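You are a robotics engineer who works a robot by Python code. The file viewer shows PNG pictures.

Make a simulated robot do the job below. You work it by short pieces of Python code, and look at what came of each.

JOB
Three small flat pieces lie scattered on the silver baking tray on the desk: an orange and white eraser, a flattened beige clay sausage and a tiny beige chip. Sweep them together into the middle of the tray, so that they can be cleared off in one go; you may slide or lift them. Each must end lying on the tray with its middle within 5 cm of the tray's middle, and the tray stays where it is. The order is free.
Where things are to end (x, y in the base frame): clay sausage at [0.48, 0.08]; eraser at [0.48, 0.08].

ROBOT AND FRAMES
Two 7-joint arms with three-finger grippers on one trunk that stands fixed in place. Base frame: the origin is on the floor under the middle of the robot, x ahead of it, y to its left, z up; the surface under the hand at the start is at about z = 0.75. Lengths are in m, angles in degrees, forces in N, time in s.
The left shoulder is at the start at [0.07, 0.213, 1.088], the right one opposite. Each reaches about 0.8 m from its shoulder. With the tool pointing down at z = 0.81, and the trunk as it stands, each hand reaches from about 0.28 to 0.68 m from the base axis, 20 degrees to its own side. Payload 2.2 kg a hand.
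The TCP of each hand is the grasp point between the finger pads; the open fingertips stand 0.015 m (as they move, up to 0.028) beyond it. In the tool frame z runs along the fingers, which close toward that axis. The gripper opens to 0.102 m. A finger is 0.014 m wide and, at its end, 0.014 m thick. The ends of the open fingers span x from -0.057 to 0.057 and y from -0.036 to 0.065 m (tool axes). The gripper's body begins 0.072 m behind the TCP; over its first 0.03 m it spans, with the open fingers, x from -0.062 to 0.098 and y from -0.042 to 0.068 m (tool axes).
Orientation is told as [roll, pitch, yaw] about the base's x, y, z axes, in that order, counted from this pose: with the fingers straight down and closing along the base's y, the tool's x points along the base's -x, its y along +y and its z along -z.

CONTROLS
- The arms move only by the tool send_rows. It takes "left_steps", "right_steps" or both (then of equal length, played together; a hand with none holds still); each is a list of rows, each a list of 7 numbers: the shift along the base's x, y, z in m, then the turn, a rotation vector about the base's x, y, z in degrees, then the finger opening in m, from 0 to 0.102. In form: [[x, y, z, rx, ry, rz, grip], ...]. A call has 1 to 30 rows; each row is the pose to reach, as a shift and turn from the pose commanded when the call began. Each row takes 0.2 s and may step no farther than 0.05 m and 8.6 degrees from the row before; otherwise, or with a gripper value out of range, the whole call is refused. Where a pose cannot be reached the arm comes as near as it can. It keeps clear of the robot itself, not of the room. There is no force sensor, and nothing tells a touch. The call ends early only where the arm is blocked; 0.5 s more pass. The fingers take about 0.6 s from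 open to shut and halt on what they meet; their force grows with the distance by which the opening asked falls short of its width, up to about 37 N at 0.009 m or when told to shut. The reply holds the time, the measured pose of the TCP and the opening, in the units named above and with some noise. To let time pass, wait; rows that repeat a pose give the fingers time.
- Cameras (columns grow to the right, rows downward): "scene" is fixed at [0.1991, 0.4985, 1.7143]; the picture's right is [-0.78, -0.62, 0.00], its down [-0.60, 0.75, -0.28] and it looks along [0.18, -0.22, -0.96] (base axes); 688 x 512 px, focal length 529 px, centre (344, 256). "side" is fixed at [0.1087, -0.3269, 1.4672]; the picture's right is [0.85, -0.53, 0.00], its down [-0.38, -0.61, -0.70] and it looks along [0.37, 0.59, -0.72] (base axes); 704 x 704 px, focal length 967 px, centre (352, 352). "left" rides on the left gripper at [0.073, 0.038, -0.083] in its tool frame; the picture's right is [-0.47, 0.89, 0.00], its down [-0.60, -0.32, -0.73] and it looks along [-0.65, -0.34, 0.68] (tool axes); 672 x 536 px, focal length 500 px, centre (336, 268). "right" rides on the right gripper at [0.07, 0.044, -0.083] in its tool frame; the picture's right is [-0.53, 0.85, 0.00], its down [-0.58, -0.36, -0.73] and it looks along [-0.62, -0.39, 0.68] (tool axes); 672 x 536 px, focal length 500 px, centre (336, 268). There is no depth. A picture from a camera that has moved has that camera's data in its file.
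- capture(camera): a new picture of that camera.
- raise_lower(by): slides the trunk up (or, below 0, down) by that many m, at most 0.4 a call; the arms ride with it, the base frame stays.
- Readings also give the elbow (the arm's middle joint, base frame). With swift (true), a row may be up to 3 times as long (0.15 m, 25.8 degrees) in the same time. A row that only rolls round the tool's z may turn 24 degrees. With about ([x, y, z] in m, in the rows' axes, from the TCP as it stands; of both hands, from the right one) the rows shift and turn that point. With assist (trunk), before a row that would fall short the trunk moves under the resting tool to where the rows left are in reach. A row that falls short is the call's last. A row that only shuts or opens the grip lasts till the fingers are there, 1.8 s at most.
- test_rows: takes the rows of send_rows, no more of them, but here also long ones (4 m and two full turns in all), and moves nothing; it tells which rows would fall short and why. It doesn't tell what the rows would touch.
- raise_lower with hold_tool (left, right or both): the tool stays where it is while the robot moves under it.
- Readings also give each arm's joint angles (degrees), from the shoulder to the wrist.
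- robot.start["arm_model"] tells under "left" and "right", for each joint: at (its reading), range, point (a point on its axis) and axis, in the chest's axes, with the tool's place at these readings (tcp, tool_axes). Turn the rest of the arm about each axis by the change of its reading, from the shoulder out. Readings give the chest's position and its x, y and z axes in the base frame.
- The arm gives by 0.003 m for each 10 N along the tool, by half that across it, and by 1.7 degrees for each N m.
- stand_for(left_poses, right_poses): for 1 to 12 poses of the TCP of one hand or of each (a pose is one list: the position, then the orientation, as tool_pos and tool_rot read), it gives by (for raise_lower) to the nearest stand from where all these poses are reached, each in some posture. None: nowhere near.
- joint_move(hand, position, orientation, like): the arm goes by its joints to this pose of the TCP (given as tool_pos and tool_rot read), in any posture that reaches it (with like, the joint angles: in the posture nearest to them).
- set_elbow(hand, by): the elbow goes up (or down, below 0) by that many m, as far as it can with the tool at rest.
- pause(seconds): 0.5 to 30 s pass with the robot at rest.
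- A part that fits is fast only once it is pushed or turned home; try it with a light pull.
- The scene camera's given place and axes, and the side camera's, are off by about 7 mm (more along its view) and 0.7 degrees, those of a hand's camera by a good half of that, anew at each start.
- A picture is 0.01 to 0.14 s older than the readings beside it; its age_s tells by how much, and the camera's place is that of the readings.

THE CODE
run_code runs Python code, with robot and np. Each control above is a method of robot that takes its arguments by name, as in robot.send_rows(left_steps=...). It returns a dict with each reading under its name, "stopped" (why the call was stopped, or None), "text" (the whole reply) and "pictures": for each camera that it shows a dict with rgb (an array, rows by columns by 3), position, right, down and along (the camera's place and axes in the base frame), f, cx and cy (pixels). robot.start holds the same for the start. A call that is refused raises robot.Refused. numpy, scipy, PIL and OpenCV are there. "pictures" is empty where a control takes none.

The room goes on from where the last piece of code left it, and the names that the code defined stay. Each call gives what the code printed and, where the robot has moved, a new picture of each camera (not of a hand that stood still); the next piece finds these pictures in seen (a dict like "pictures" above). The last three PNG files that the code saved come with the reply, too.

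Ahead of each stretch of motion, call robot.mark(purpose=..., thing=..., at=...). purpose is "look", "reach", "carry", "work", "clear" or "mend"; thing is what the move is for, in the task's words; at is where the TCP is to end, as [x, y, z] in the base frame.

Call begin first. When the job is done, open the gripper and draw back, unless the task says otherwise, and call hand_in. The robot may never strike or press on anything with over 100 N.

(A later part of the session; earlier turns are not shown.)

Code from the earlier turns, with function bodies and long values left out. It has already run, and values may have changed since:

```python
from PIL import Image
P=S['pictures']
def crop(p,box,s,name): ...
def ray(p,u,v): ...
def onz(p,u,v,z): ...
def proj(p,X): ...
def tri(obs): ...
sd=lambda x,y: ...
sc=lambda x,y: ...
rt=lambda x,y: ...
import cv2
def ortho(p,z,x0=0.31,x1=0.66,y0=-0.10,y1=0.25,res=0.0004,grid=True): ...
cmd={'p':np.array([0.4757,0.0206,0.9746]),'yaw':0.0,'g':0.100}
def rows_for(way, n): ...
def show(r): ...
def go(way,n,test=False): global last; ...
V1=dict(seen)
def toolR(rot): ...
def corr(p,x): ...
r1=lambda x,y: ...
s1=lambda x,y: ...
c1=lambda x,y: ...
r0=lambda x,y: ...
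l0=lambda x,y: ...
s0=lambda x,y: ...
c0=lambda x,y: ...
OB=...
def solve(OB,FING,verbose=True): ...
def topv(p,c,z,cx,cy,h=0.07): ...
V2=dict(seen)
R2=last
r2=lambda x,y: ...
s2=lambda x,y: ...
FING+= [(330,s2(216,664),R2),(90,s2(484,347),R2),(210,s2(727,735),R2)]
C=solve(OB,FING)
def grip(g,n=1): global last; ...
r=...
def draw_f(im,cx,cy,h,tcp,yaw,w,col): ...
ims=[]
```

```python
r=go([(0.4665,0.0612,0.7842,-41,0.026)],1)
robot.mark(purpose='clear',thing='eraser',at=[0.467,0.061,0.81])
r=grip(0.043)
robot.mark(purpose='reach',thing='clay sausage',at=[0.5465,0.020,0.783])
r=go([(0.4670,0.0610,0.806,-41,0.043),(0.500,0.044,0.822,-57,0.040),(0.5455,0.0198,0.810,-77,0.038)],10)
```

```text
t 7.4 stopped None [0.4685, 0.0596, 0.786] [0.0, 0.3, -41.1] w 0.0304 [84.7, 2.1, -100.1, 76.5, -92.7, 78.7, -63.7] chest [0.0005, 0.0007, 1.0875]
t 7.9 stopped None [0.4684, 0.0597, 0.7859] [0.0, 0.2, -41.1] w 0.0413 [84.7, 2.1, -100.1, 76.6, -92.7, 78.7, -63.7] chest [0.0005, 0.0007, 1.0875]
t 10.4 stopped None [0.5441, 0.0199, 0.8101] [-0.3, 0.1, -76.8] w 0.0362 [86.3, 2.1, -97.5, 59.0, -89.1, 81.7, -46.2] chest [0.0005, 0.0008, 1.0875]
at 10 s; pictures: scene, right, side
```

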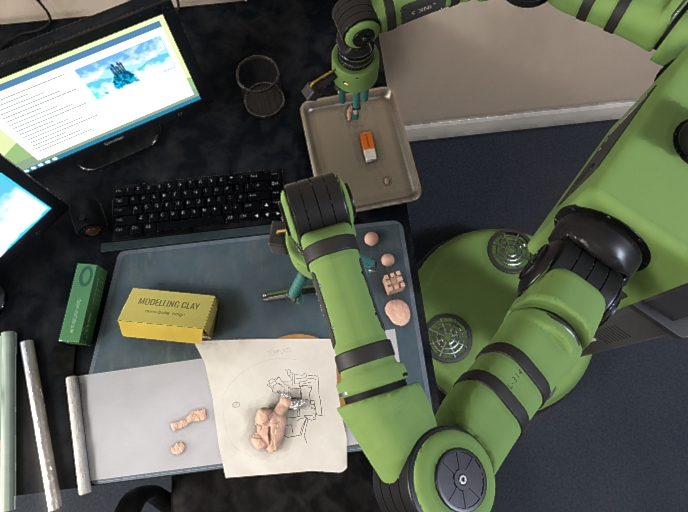

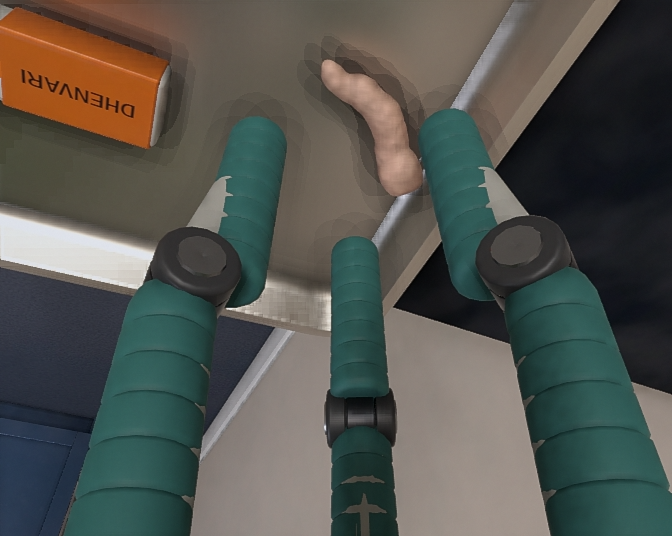

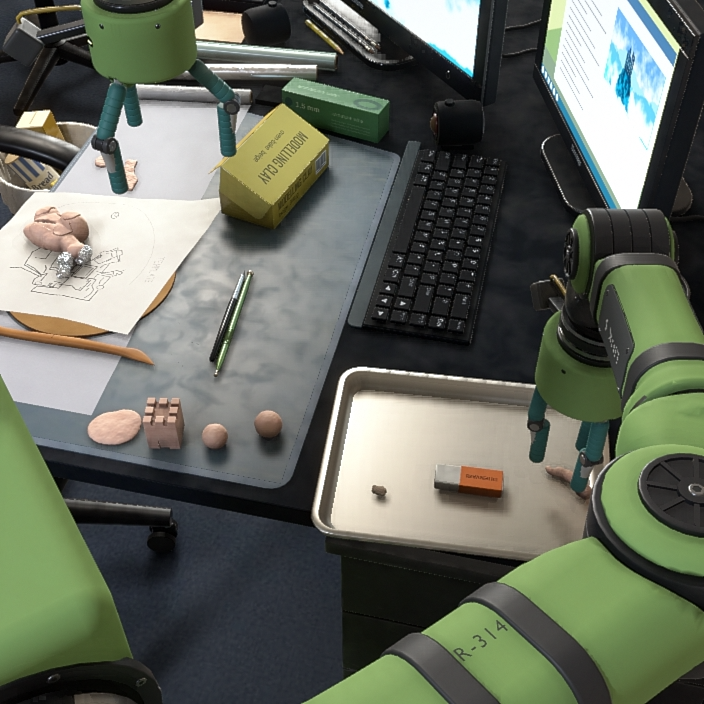

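```python
V3=dict(seen); R3=last
r3=lambda x,y:('right',V3['right'],x,y)
OB['stip'].append(r3(325.5,60.5))
OB['deskcorner']=OB['deskcorner']
C=solve(OB,FING)
ims=[]
for p,c in ((V3['right'],'right'),(V1['right'],'right'),(P['right'],'right')):
    im=topv(p,c,0.762,0.55,0.015,0.05)
    draw_f(im,0.55,0.015,0.05,(0.5465,0.020),-77,0.0362,(255,0,0))
    draw_f(im,0.55,0.015,0.05,(0.5465,0.020),-77,0.018,(0,255,0))
    ims.append(im)
Image.fromarray(np.hstack(ims)).save('a.png')
crop(V3['right'],(200,20,540,300),4,'b.png')
```

```text
scene [ 2.1 -1.2  0.2] [0.13 0.35 0.18]
side [-0.7  0.7  0.1] [ 0.04 -0.1  -0.08]
left [-1.1  2.6 -0. ] [-0.05 -0.08  0.08]
right [-5.1  0.6  3. ] [-0.05  0.14  0.17]
finger r,z [0.0319 0.0201] [0.0003 0.002 ] [[-0.6, 1.5], [0.7, 0.8], [-0.4, -1.3], [-0.3, 0.1], [0.0, 0.7], [-0.0, 0.6], [0.5, -0.5], [0.1, -0.0], [0.0, 0.2], [0.4, -0.2]]
e1 [0.5463 0.0034 0.7687] [0.0005 0.0005 0.002 ] [[-0.4, 0.2], [0.3, 0.3], [-1.5, -0.6], [2.6, -0.3], [0.1, 0.6], [-1.1, 0.2]]
e2 [ 0.5322 -0.0131  0.7685] [0.0004 0.0005 0.002 ] [[0.2, -0.3], [-0.0, 0.0], [-0.1, 0.0], [-1.1, -0.9], [0.6, 0.4], [0.7, 0.0], [-1.3, 0.1]]
e3 [0.518  0.0279 0.7684] [0.0004 0.0004 0.002 ] [[-0.3, -0.2], [0.3, -0.0], [-0.7, 0.2], [2.6, 0.1], [-0.3, -0.0], [-1.3, -0.3]]
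e4 [0.5039 0.0116 0.7683] [0.0004 0.0004 0.002 ] [[-0.2, -0.1], [0.1, 0.1], [0.2, -0.1], [0.1, 0.2], [2.2, -0.4], [-0.2, -0.4], [-1.2, 0.6]]
e3b [0.518  0.0285 0.7585] [0.0006 0.0008 0.0024] [[1.9, -0.5], [-0.2, 0.1], [-1.3, 0.2]]
stip [0.5442 0.0399 0.759 ] [0.0003 0.0004 0.002 ] [[0.5, -0.3], [-0.8, -0.0], [-0.4, 0.1], [2.6, -0.2], [0.0, 0.5], [-2.4, -1.6], [-0.1, 1.2]]
chip [0.4008 0.0992 0.7596] [0.0007 0.0008 0.0021] [[0.3, -0.1], [-0.1, 0.4], [-0.2, -0.1]]
deskcorner [ 0.7155 -0.2579  0.7518] [0.0028 0.0039 0.0028] [[-0.2, 0.4], [1.8, -0.0], [-0.1, -0.6], [-0.9, 0.8]]
ball [0.3503 0.2145 0.7655] [0.0009 0.001  0.0025] [[-0.3, 0.1], [-0.0, -0.4], [0.1, 0.0]]
sbump [0.5518 0.0334 0.765 ] [0.001  0.0008 0.0026] [[0.7, -1.7], [-0.6, 0.9], [-0.5, 0.8]]
at 10 s; pictures: a.png, b.png
```

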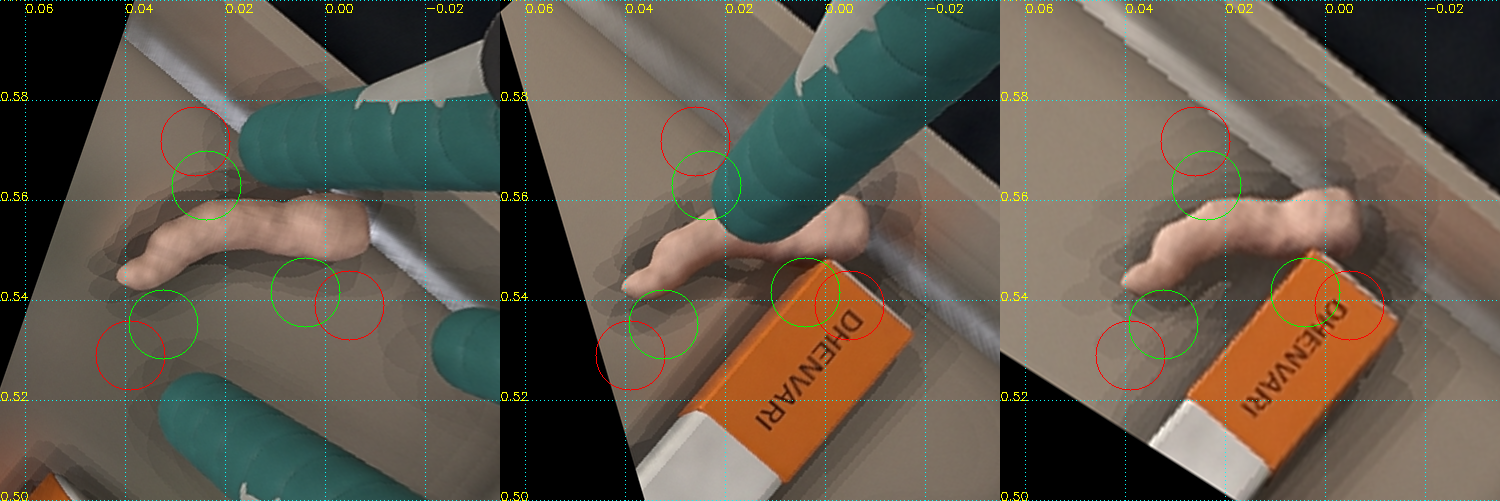

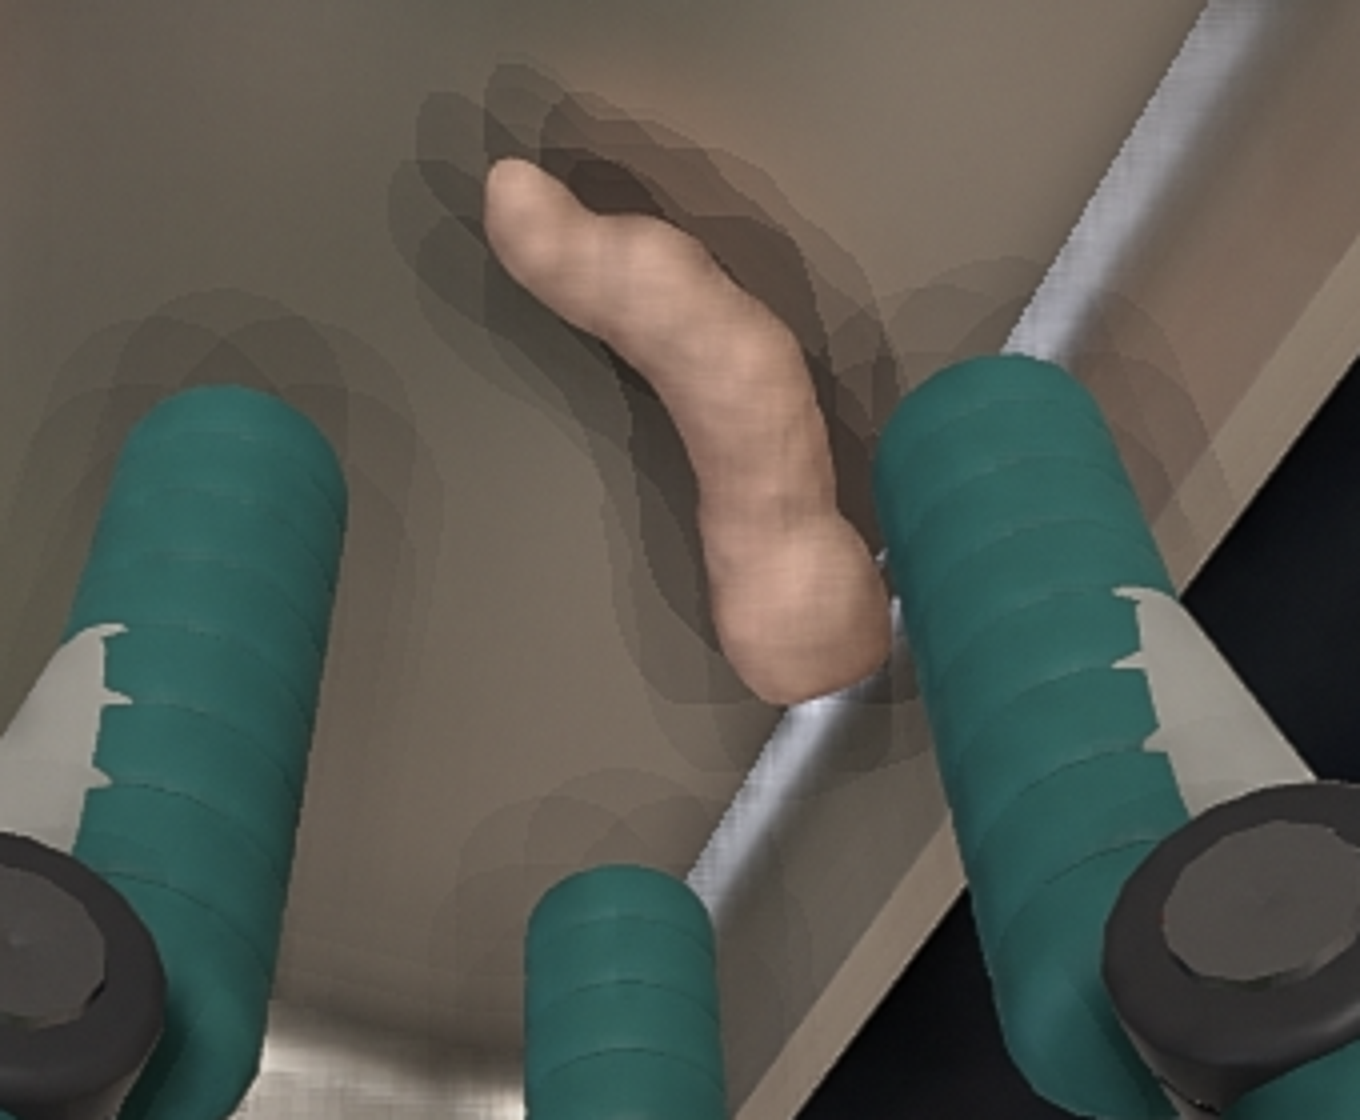

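```python
r=go([(0.5460,0.0200,0.7830,-77,0.038)],4)
```

```text
t 11.6 stopped None [0.5468, 0.0184, 0.7826] [-0.2, 0.0, -76.8] w 0.0362 [83.5, 1.0, -98.6, 56.2, -90.4, 79.3, -47.5] chest [0.0006, 0.0007, 1.0875]
at 12 s; pictures: scene, right, side
```

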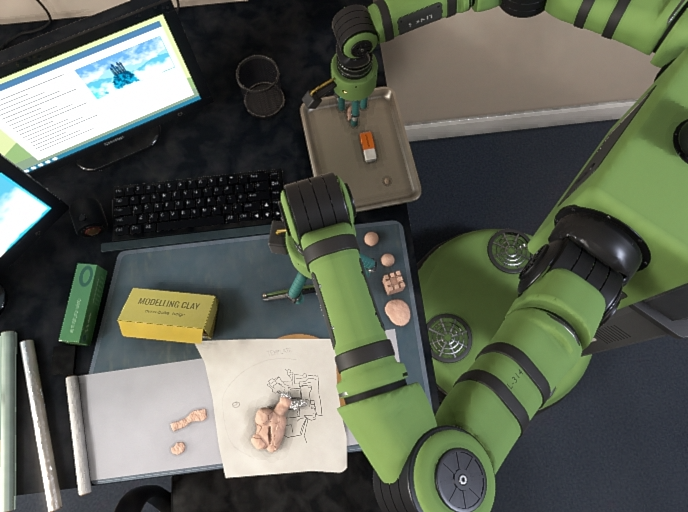

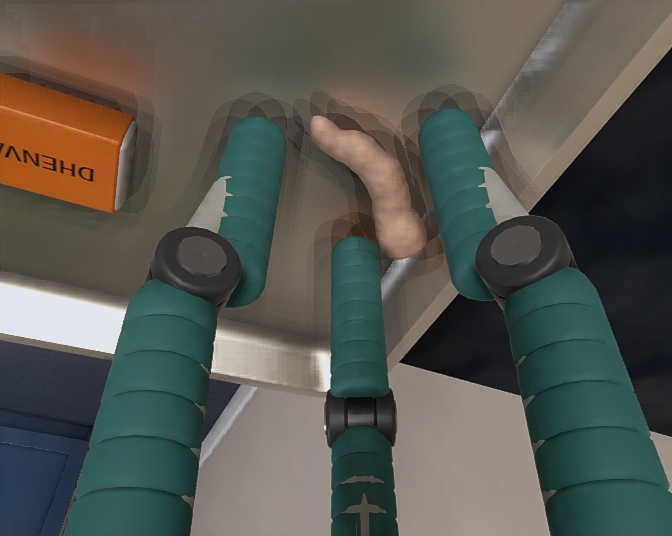

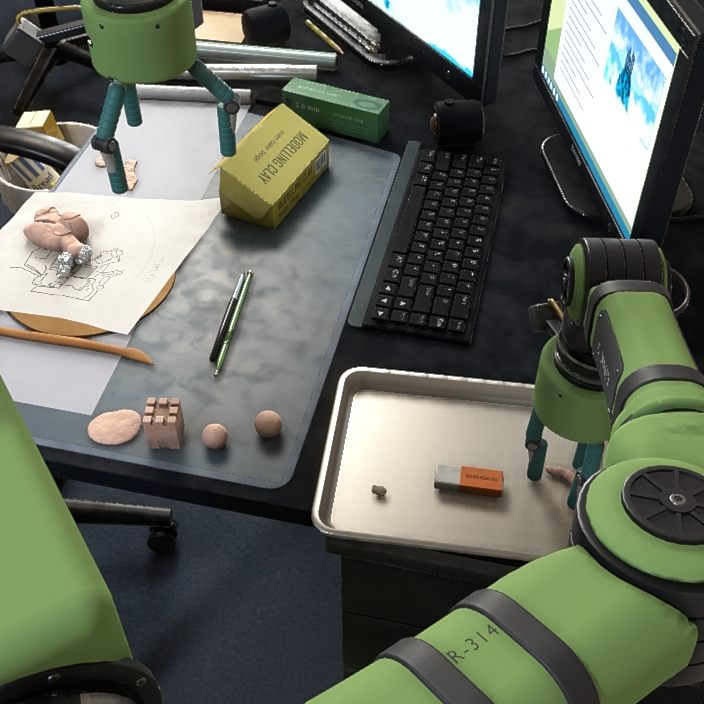

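```python
V4=dict(seen); R4=last
r=grip(0.012)
for k,(u,v) in {'o1':(503,472),'o2':(502,489),'w1':(437,464),'w2':(436,482)}.items():
    print(k,onz(corr(V4['side'],C['side']),u,v,0.768).round(4))
```

```text
t 12.2 stopped None [0.5463, 0.0188, 0.7825] [-0.2, 0.1, -76.7] w 0.0101 [83.5, 1.0, -98.6, 56.3, -90.4, 79.3, -47.4] chest [0.0005, 0.0007, 1.0875]
o1 [0.5024 0.0514 0.768 ]
o2 [0.4901 0.037  0.768 ]
w1 [0.4572 0.0901 0.768 ]
w2 [0.4448 0.0742 0.768 ]
at 12 s; pictures: scene, right, side
```

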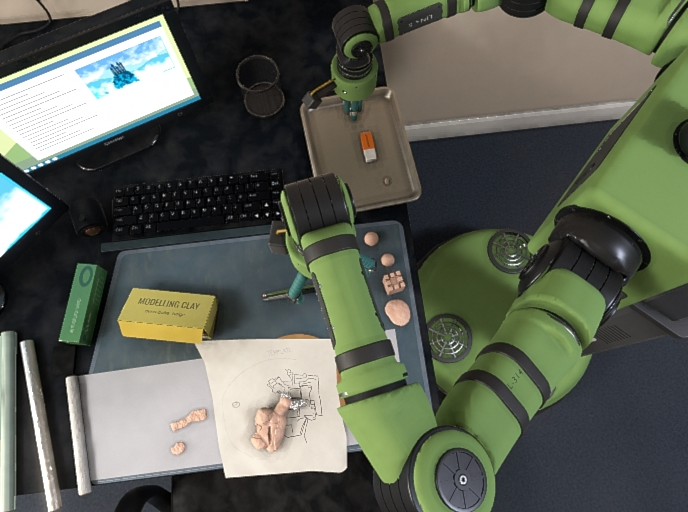

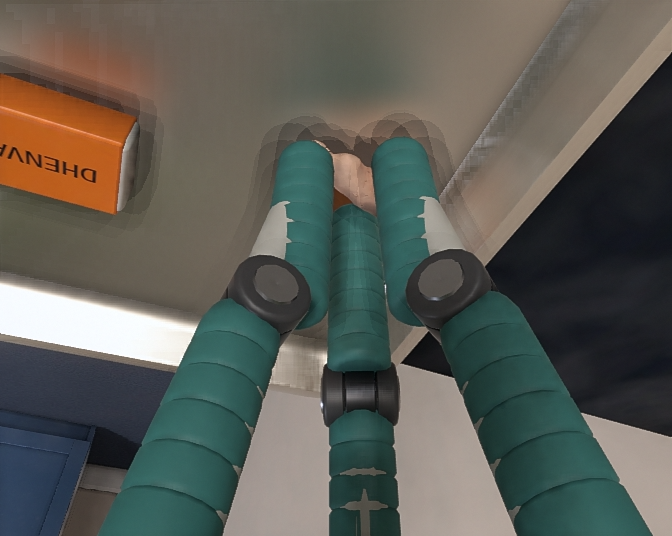

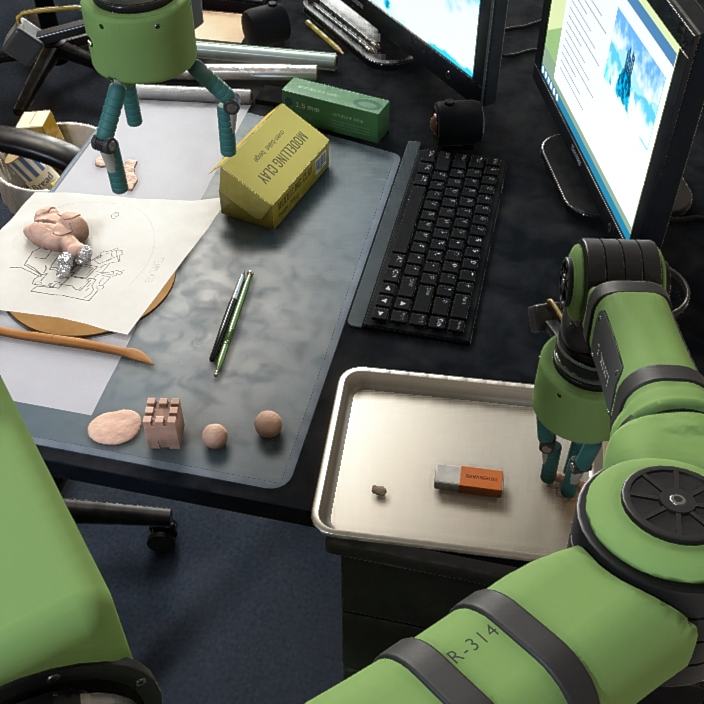

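```python
V5=dict(seen); R5=last
crop(V5['right'],(250,90,470,270),6,'a.png')
crop(V4['right'],(220,70,500,290),5,'b.png')
crop(V5['side'],(520,430,600,520),10,'c.png')
```

```text
at 12 s; pictures: a.png, b.png, c.png
```

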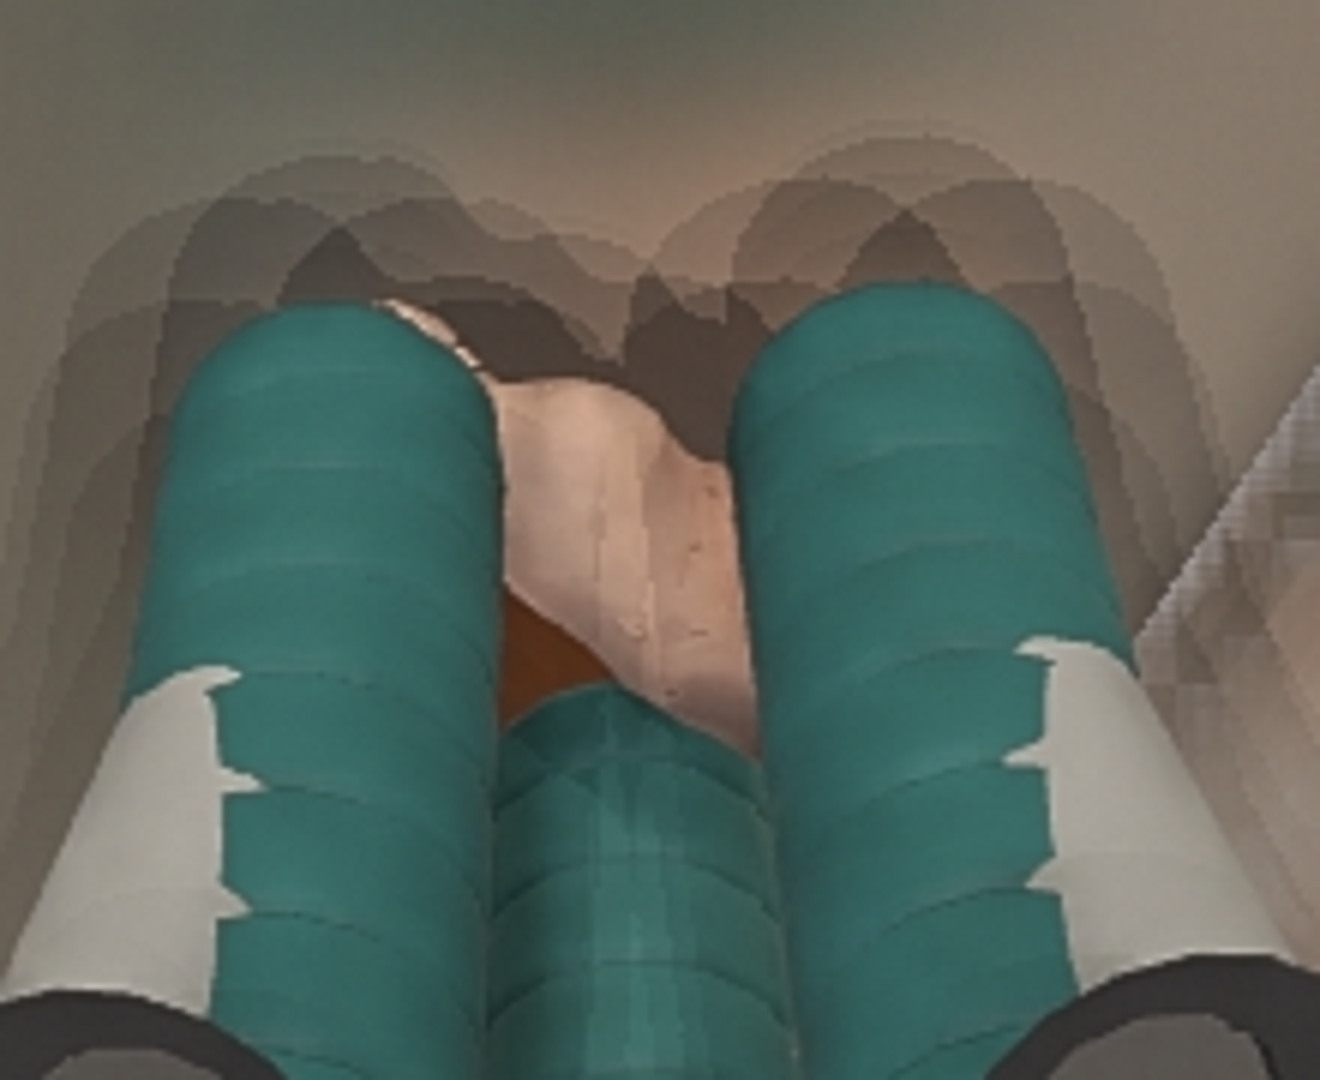

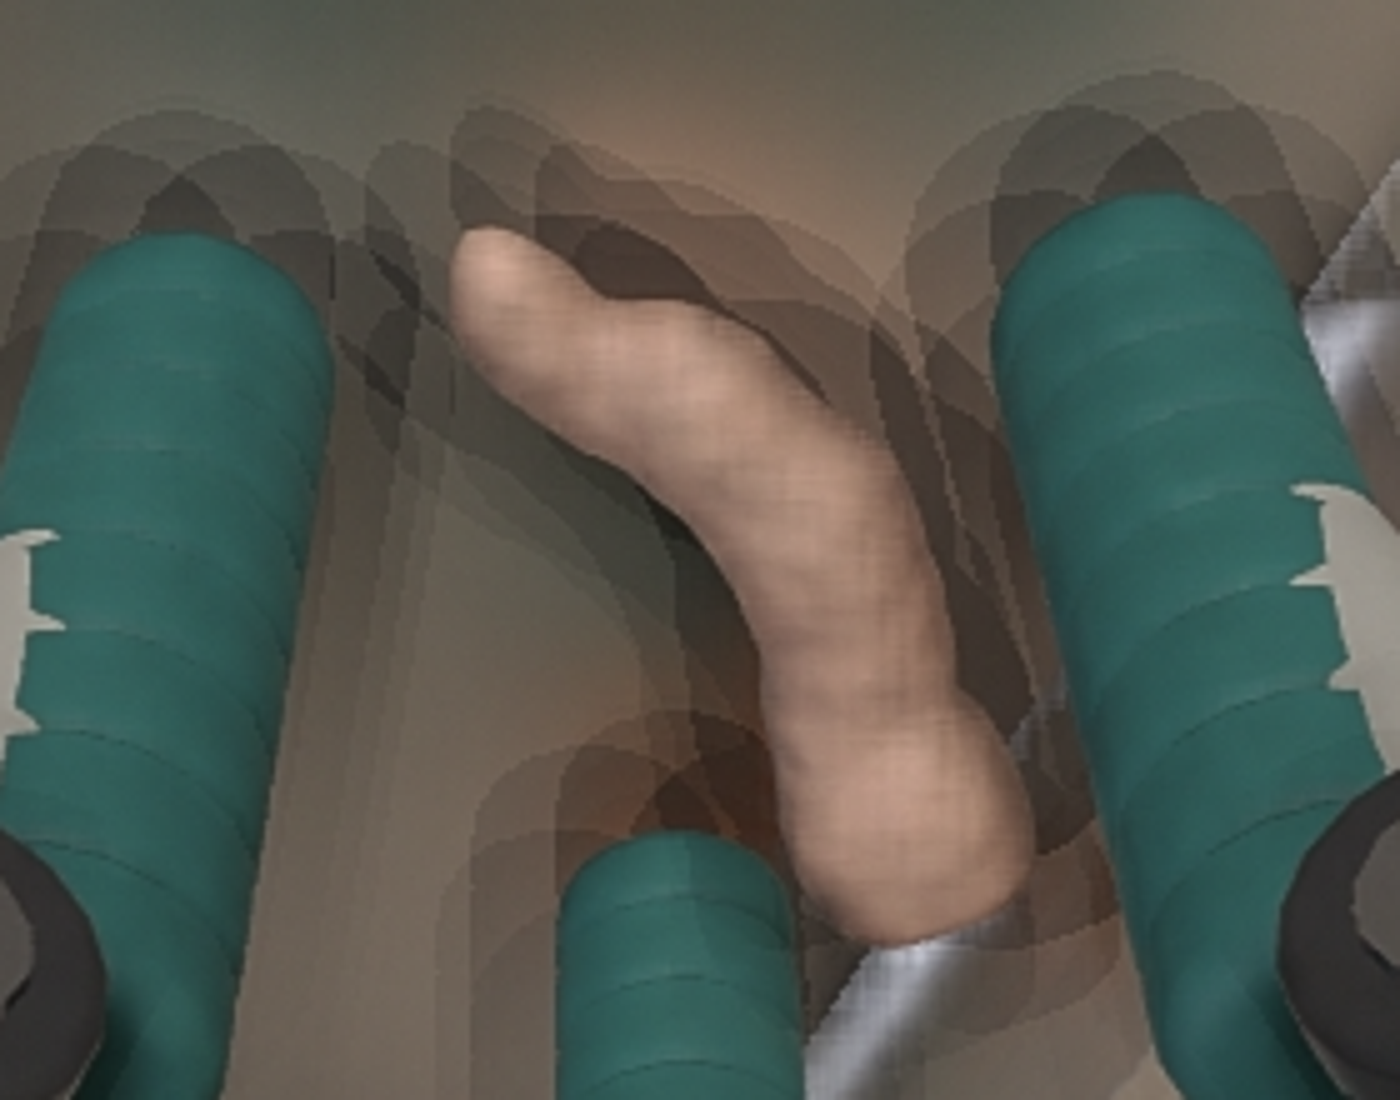

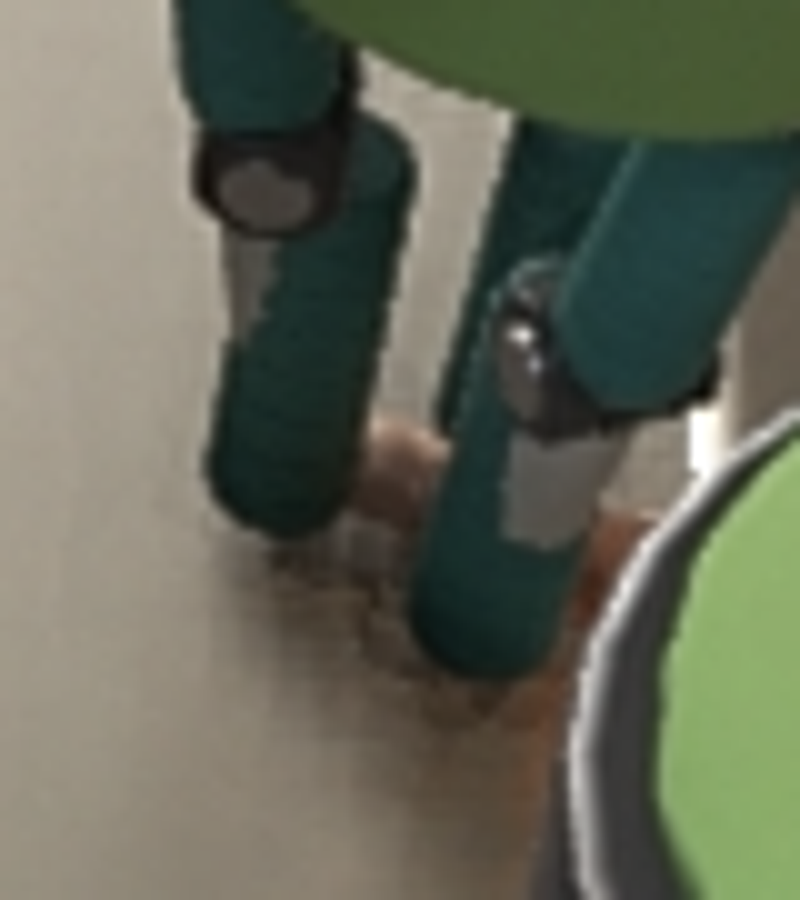

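```python
r=grip(0.006)
p=robot.capture(camera='right')['pictures']['right']
crop(p,(250,90,470,270),6,'a.png')
```

```text
t 12.8 stopped None [0.5468, 0.0198, 0.7814] [-0.2, 0.1, -76.7] w 0.0062 [83.5, 1.0, -98.6, 56.3, -90.4, 79.3, -47.4] chest [0.0004, 0.0007, 1.0875]
at 13 s; pictures: scene, right, side, a.png
```

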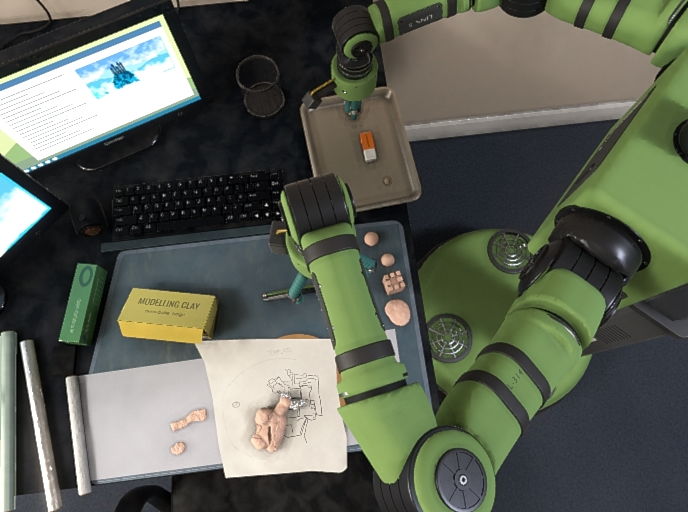

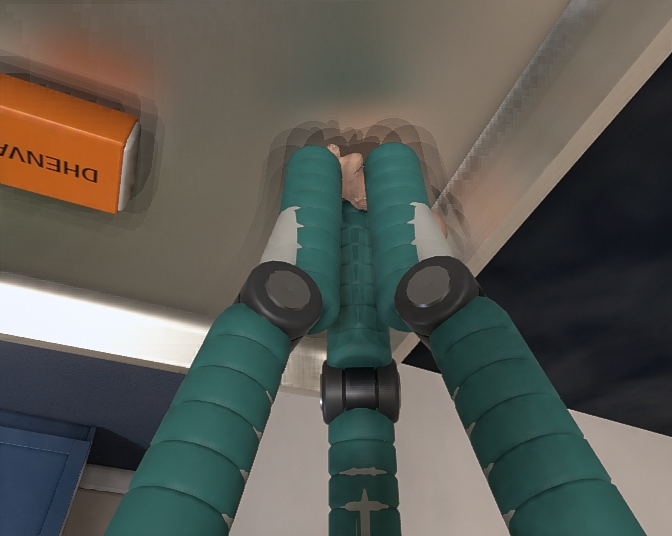

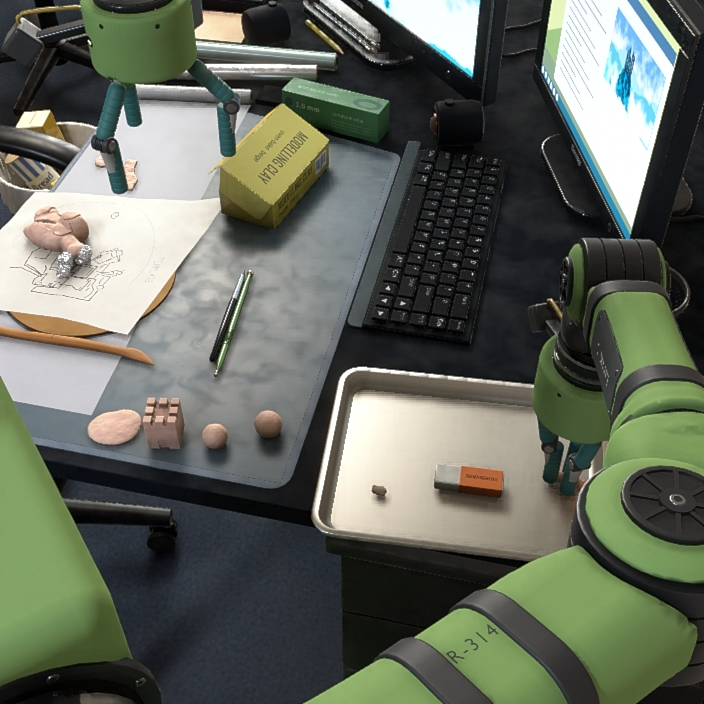

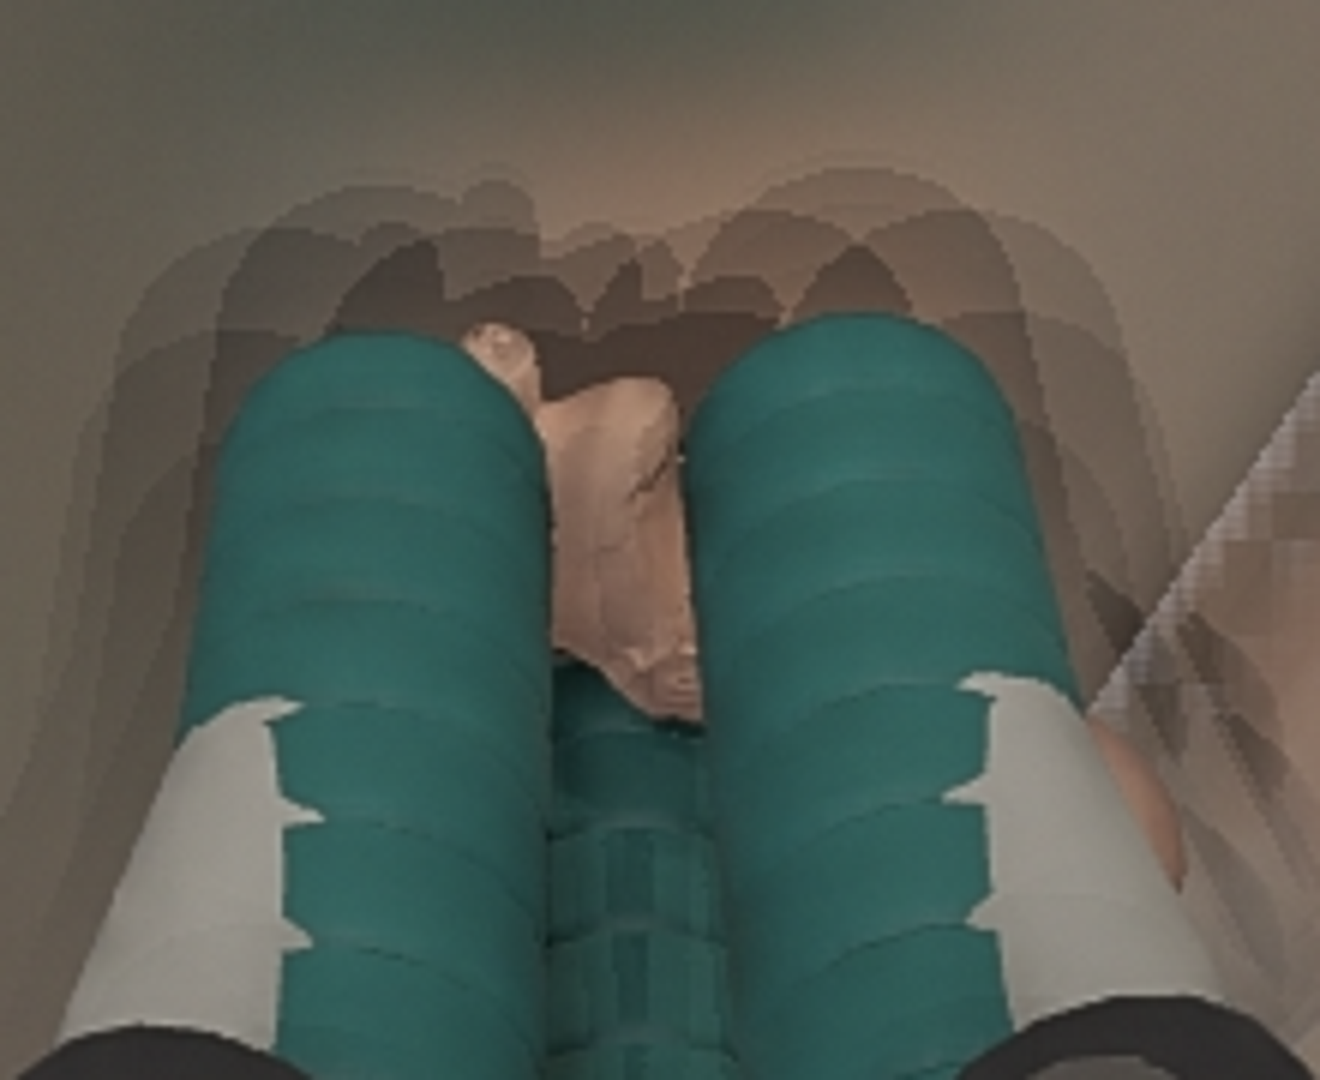

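```python
robot.mark(purpose='carry',thing='clay sausage',at=[0.490,0.0925,0.783])
r=go([(0.5430,0.0270,0.7875,-75,0.006),(0.5340,0.0510,0.789,-66,0.006),(0.5140,0.0760,0.789,-55,0.006),(0.4960,0.0890,0.788,-47,0.006),(0.4895,0.0930,0.7828,-45,0.006)],11)
p=robot.capture(camera='right')['pictures']['right']
crop(p,(230,70,490,290),5,'a.png')
```

```text
t 15.4 stopped None [0.4912, 0.0914, 0.7841] [0.2, -0.2, -45.0] w 0.0051 [83.6, -6.1, -99.4, 62.3, -91.9, 79.2, -66.0] chest [0.0005, 0.0006, 1.0875]
at 15 s; pictures: scene, right, side, a.png
```

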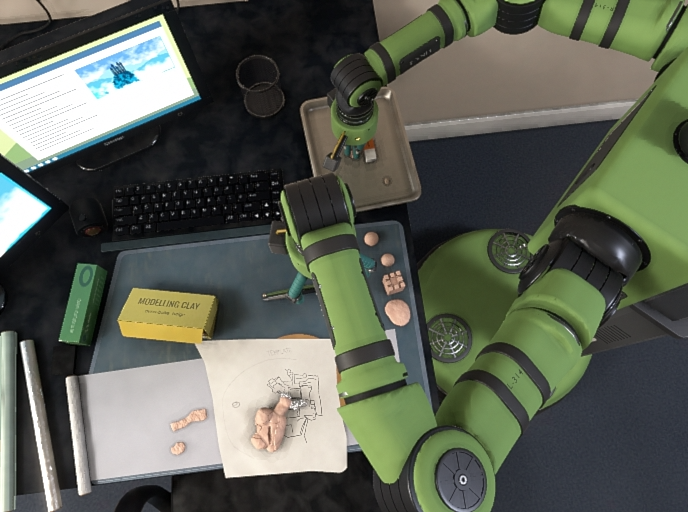

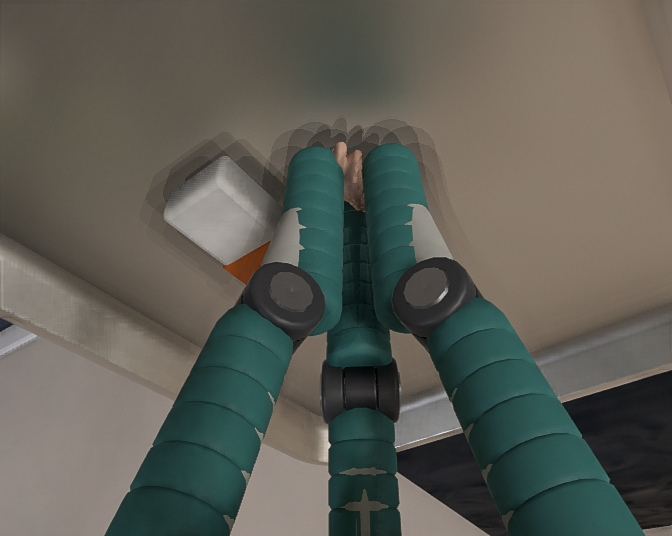

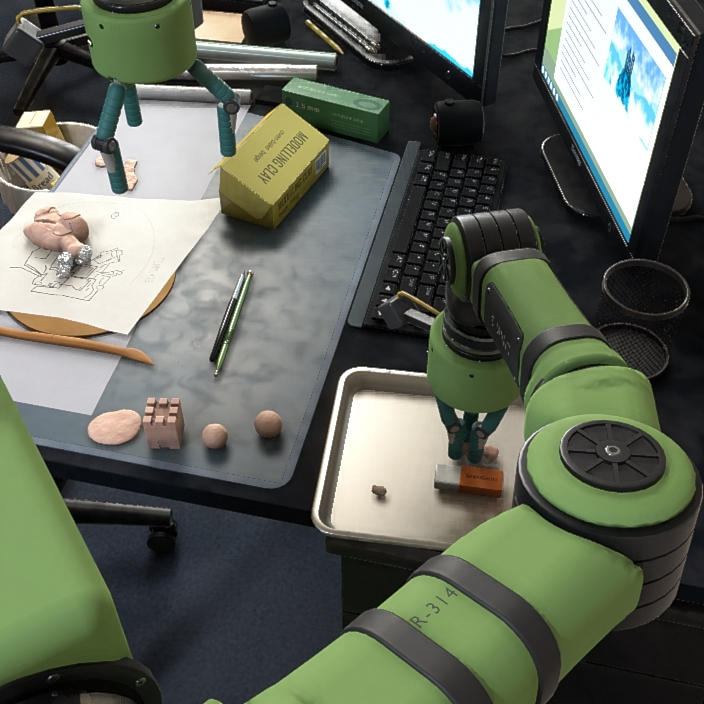

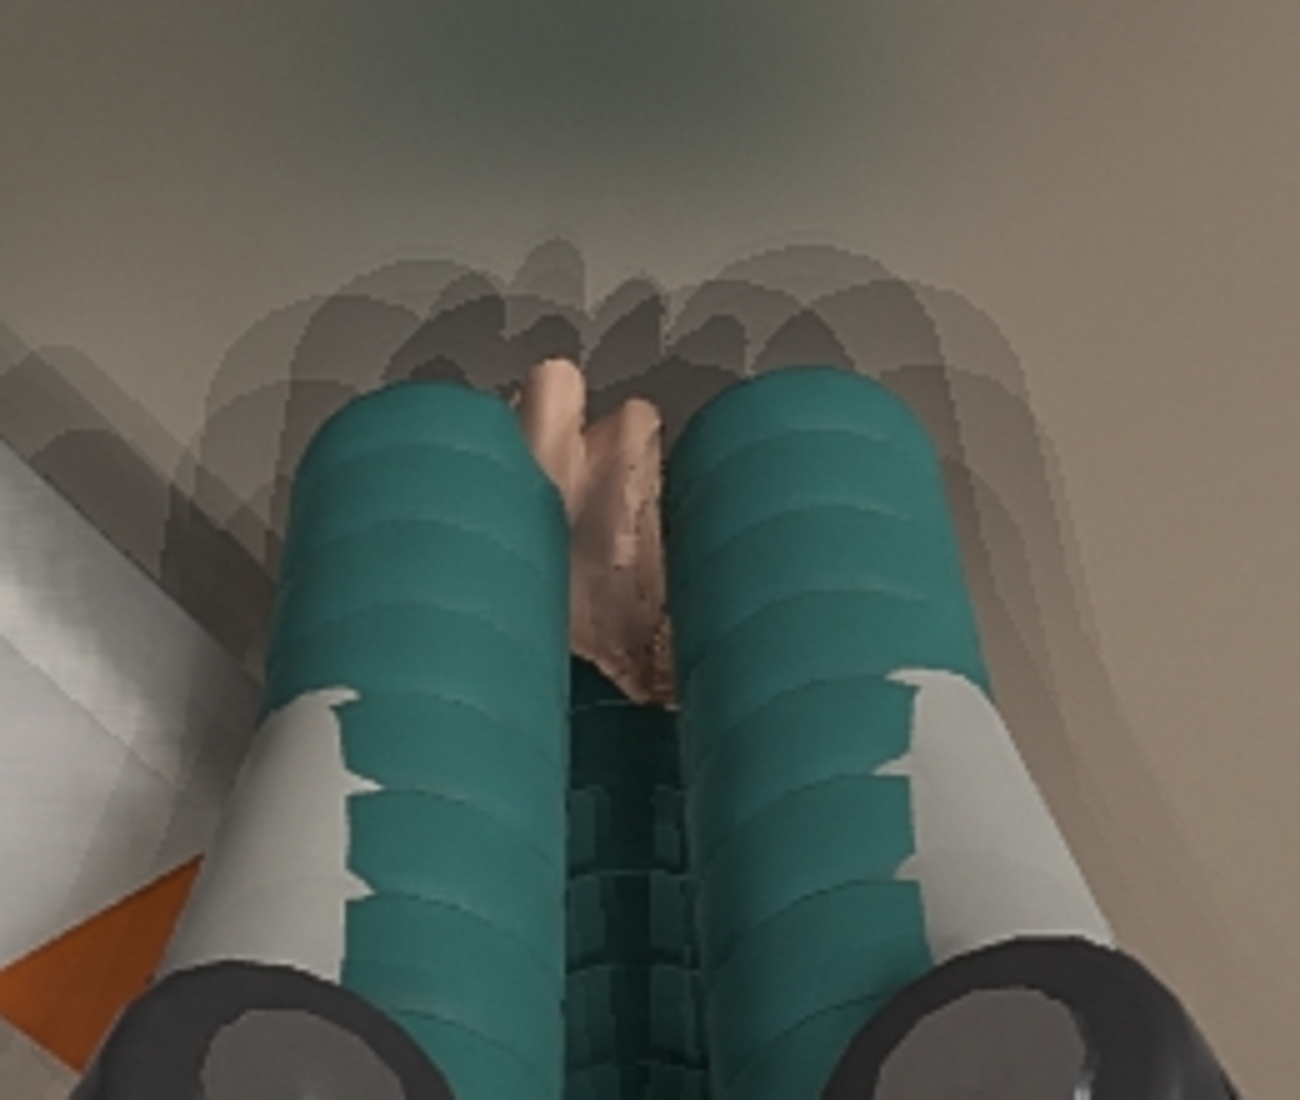

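```python
V6=dict(seen); R6=last
robot.mark(purpose='clear',thing='clay sausage',at=[0.490,0.0925,0.81])
r=grip(0.026)
r=go([(0.4895,0.0930,0.812,-45,0.026)],3)
```

```text
t 15.9 stopped None [0.4896, 0.0914, 0.7816] [-0.3, -0.2, -44.9] w 0.024 [83.4, -6.5, -99.5, 61.4, -91.6, 79.5, -66.5] chest [0.0005, 0.0008, 1.0875]
t 17.0 stopped None [0.4886, 0.091, 0.8134] [-0.2, -0.2, -44.9] w 0.024 [86.4, -5.7, -97.7, 63.5, -90.0, 82.1, -65.6] chest [0.0005, 0.0007, 1.0875]
at 17 s; pictures: scene, right, side
```

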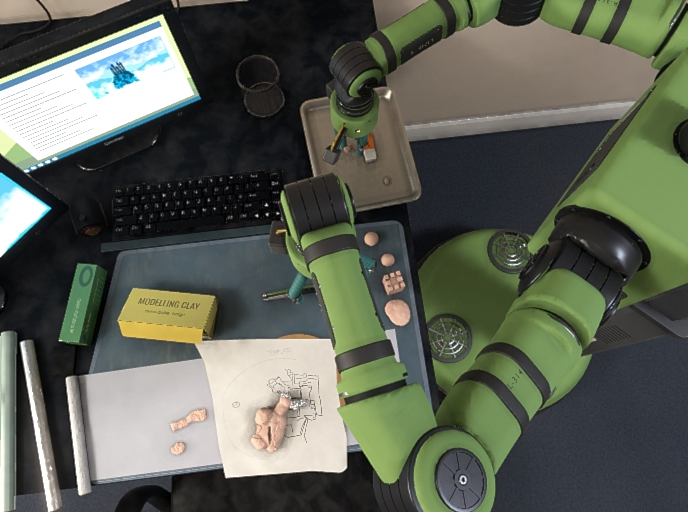

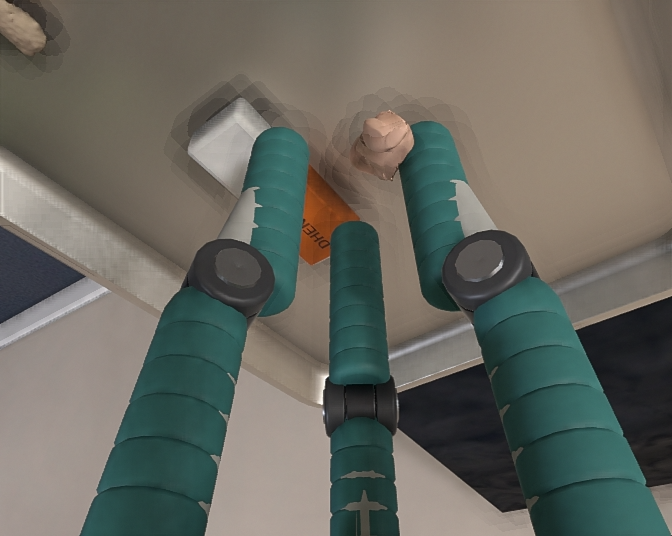

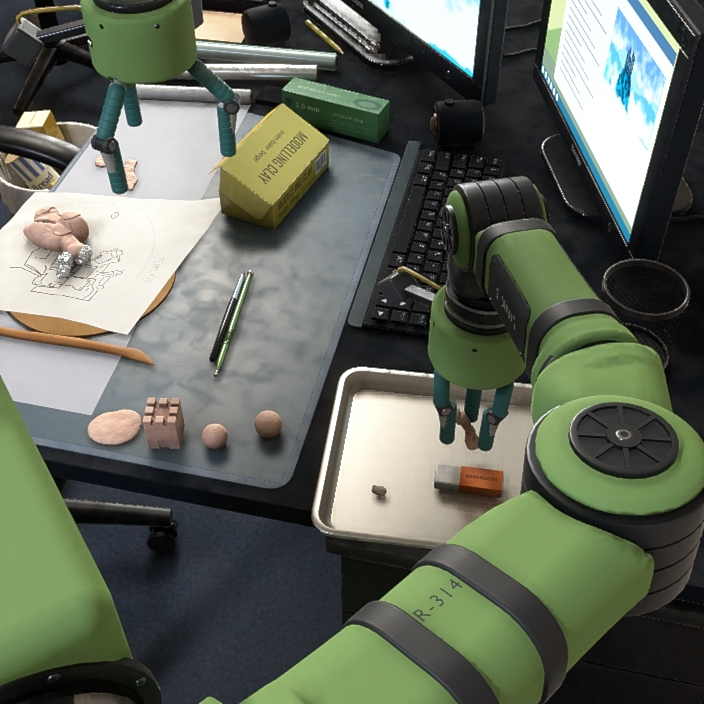

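```python
V7=dict(seen); R7=last
crop(V7['right'],(300,70,480,230),7,'a.png')
crop(V7['side'],(420,380,520,510),9,'b.png')
crop(V7['scene'],(315,120,395,190),12,'c.png')
```

```text
at 17 s; pictures: a.png, b.png, c.png
```

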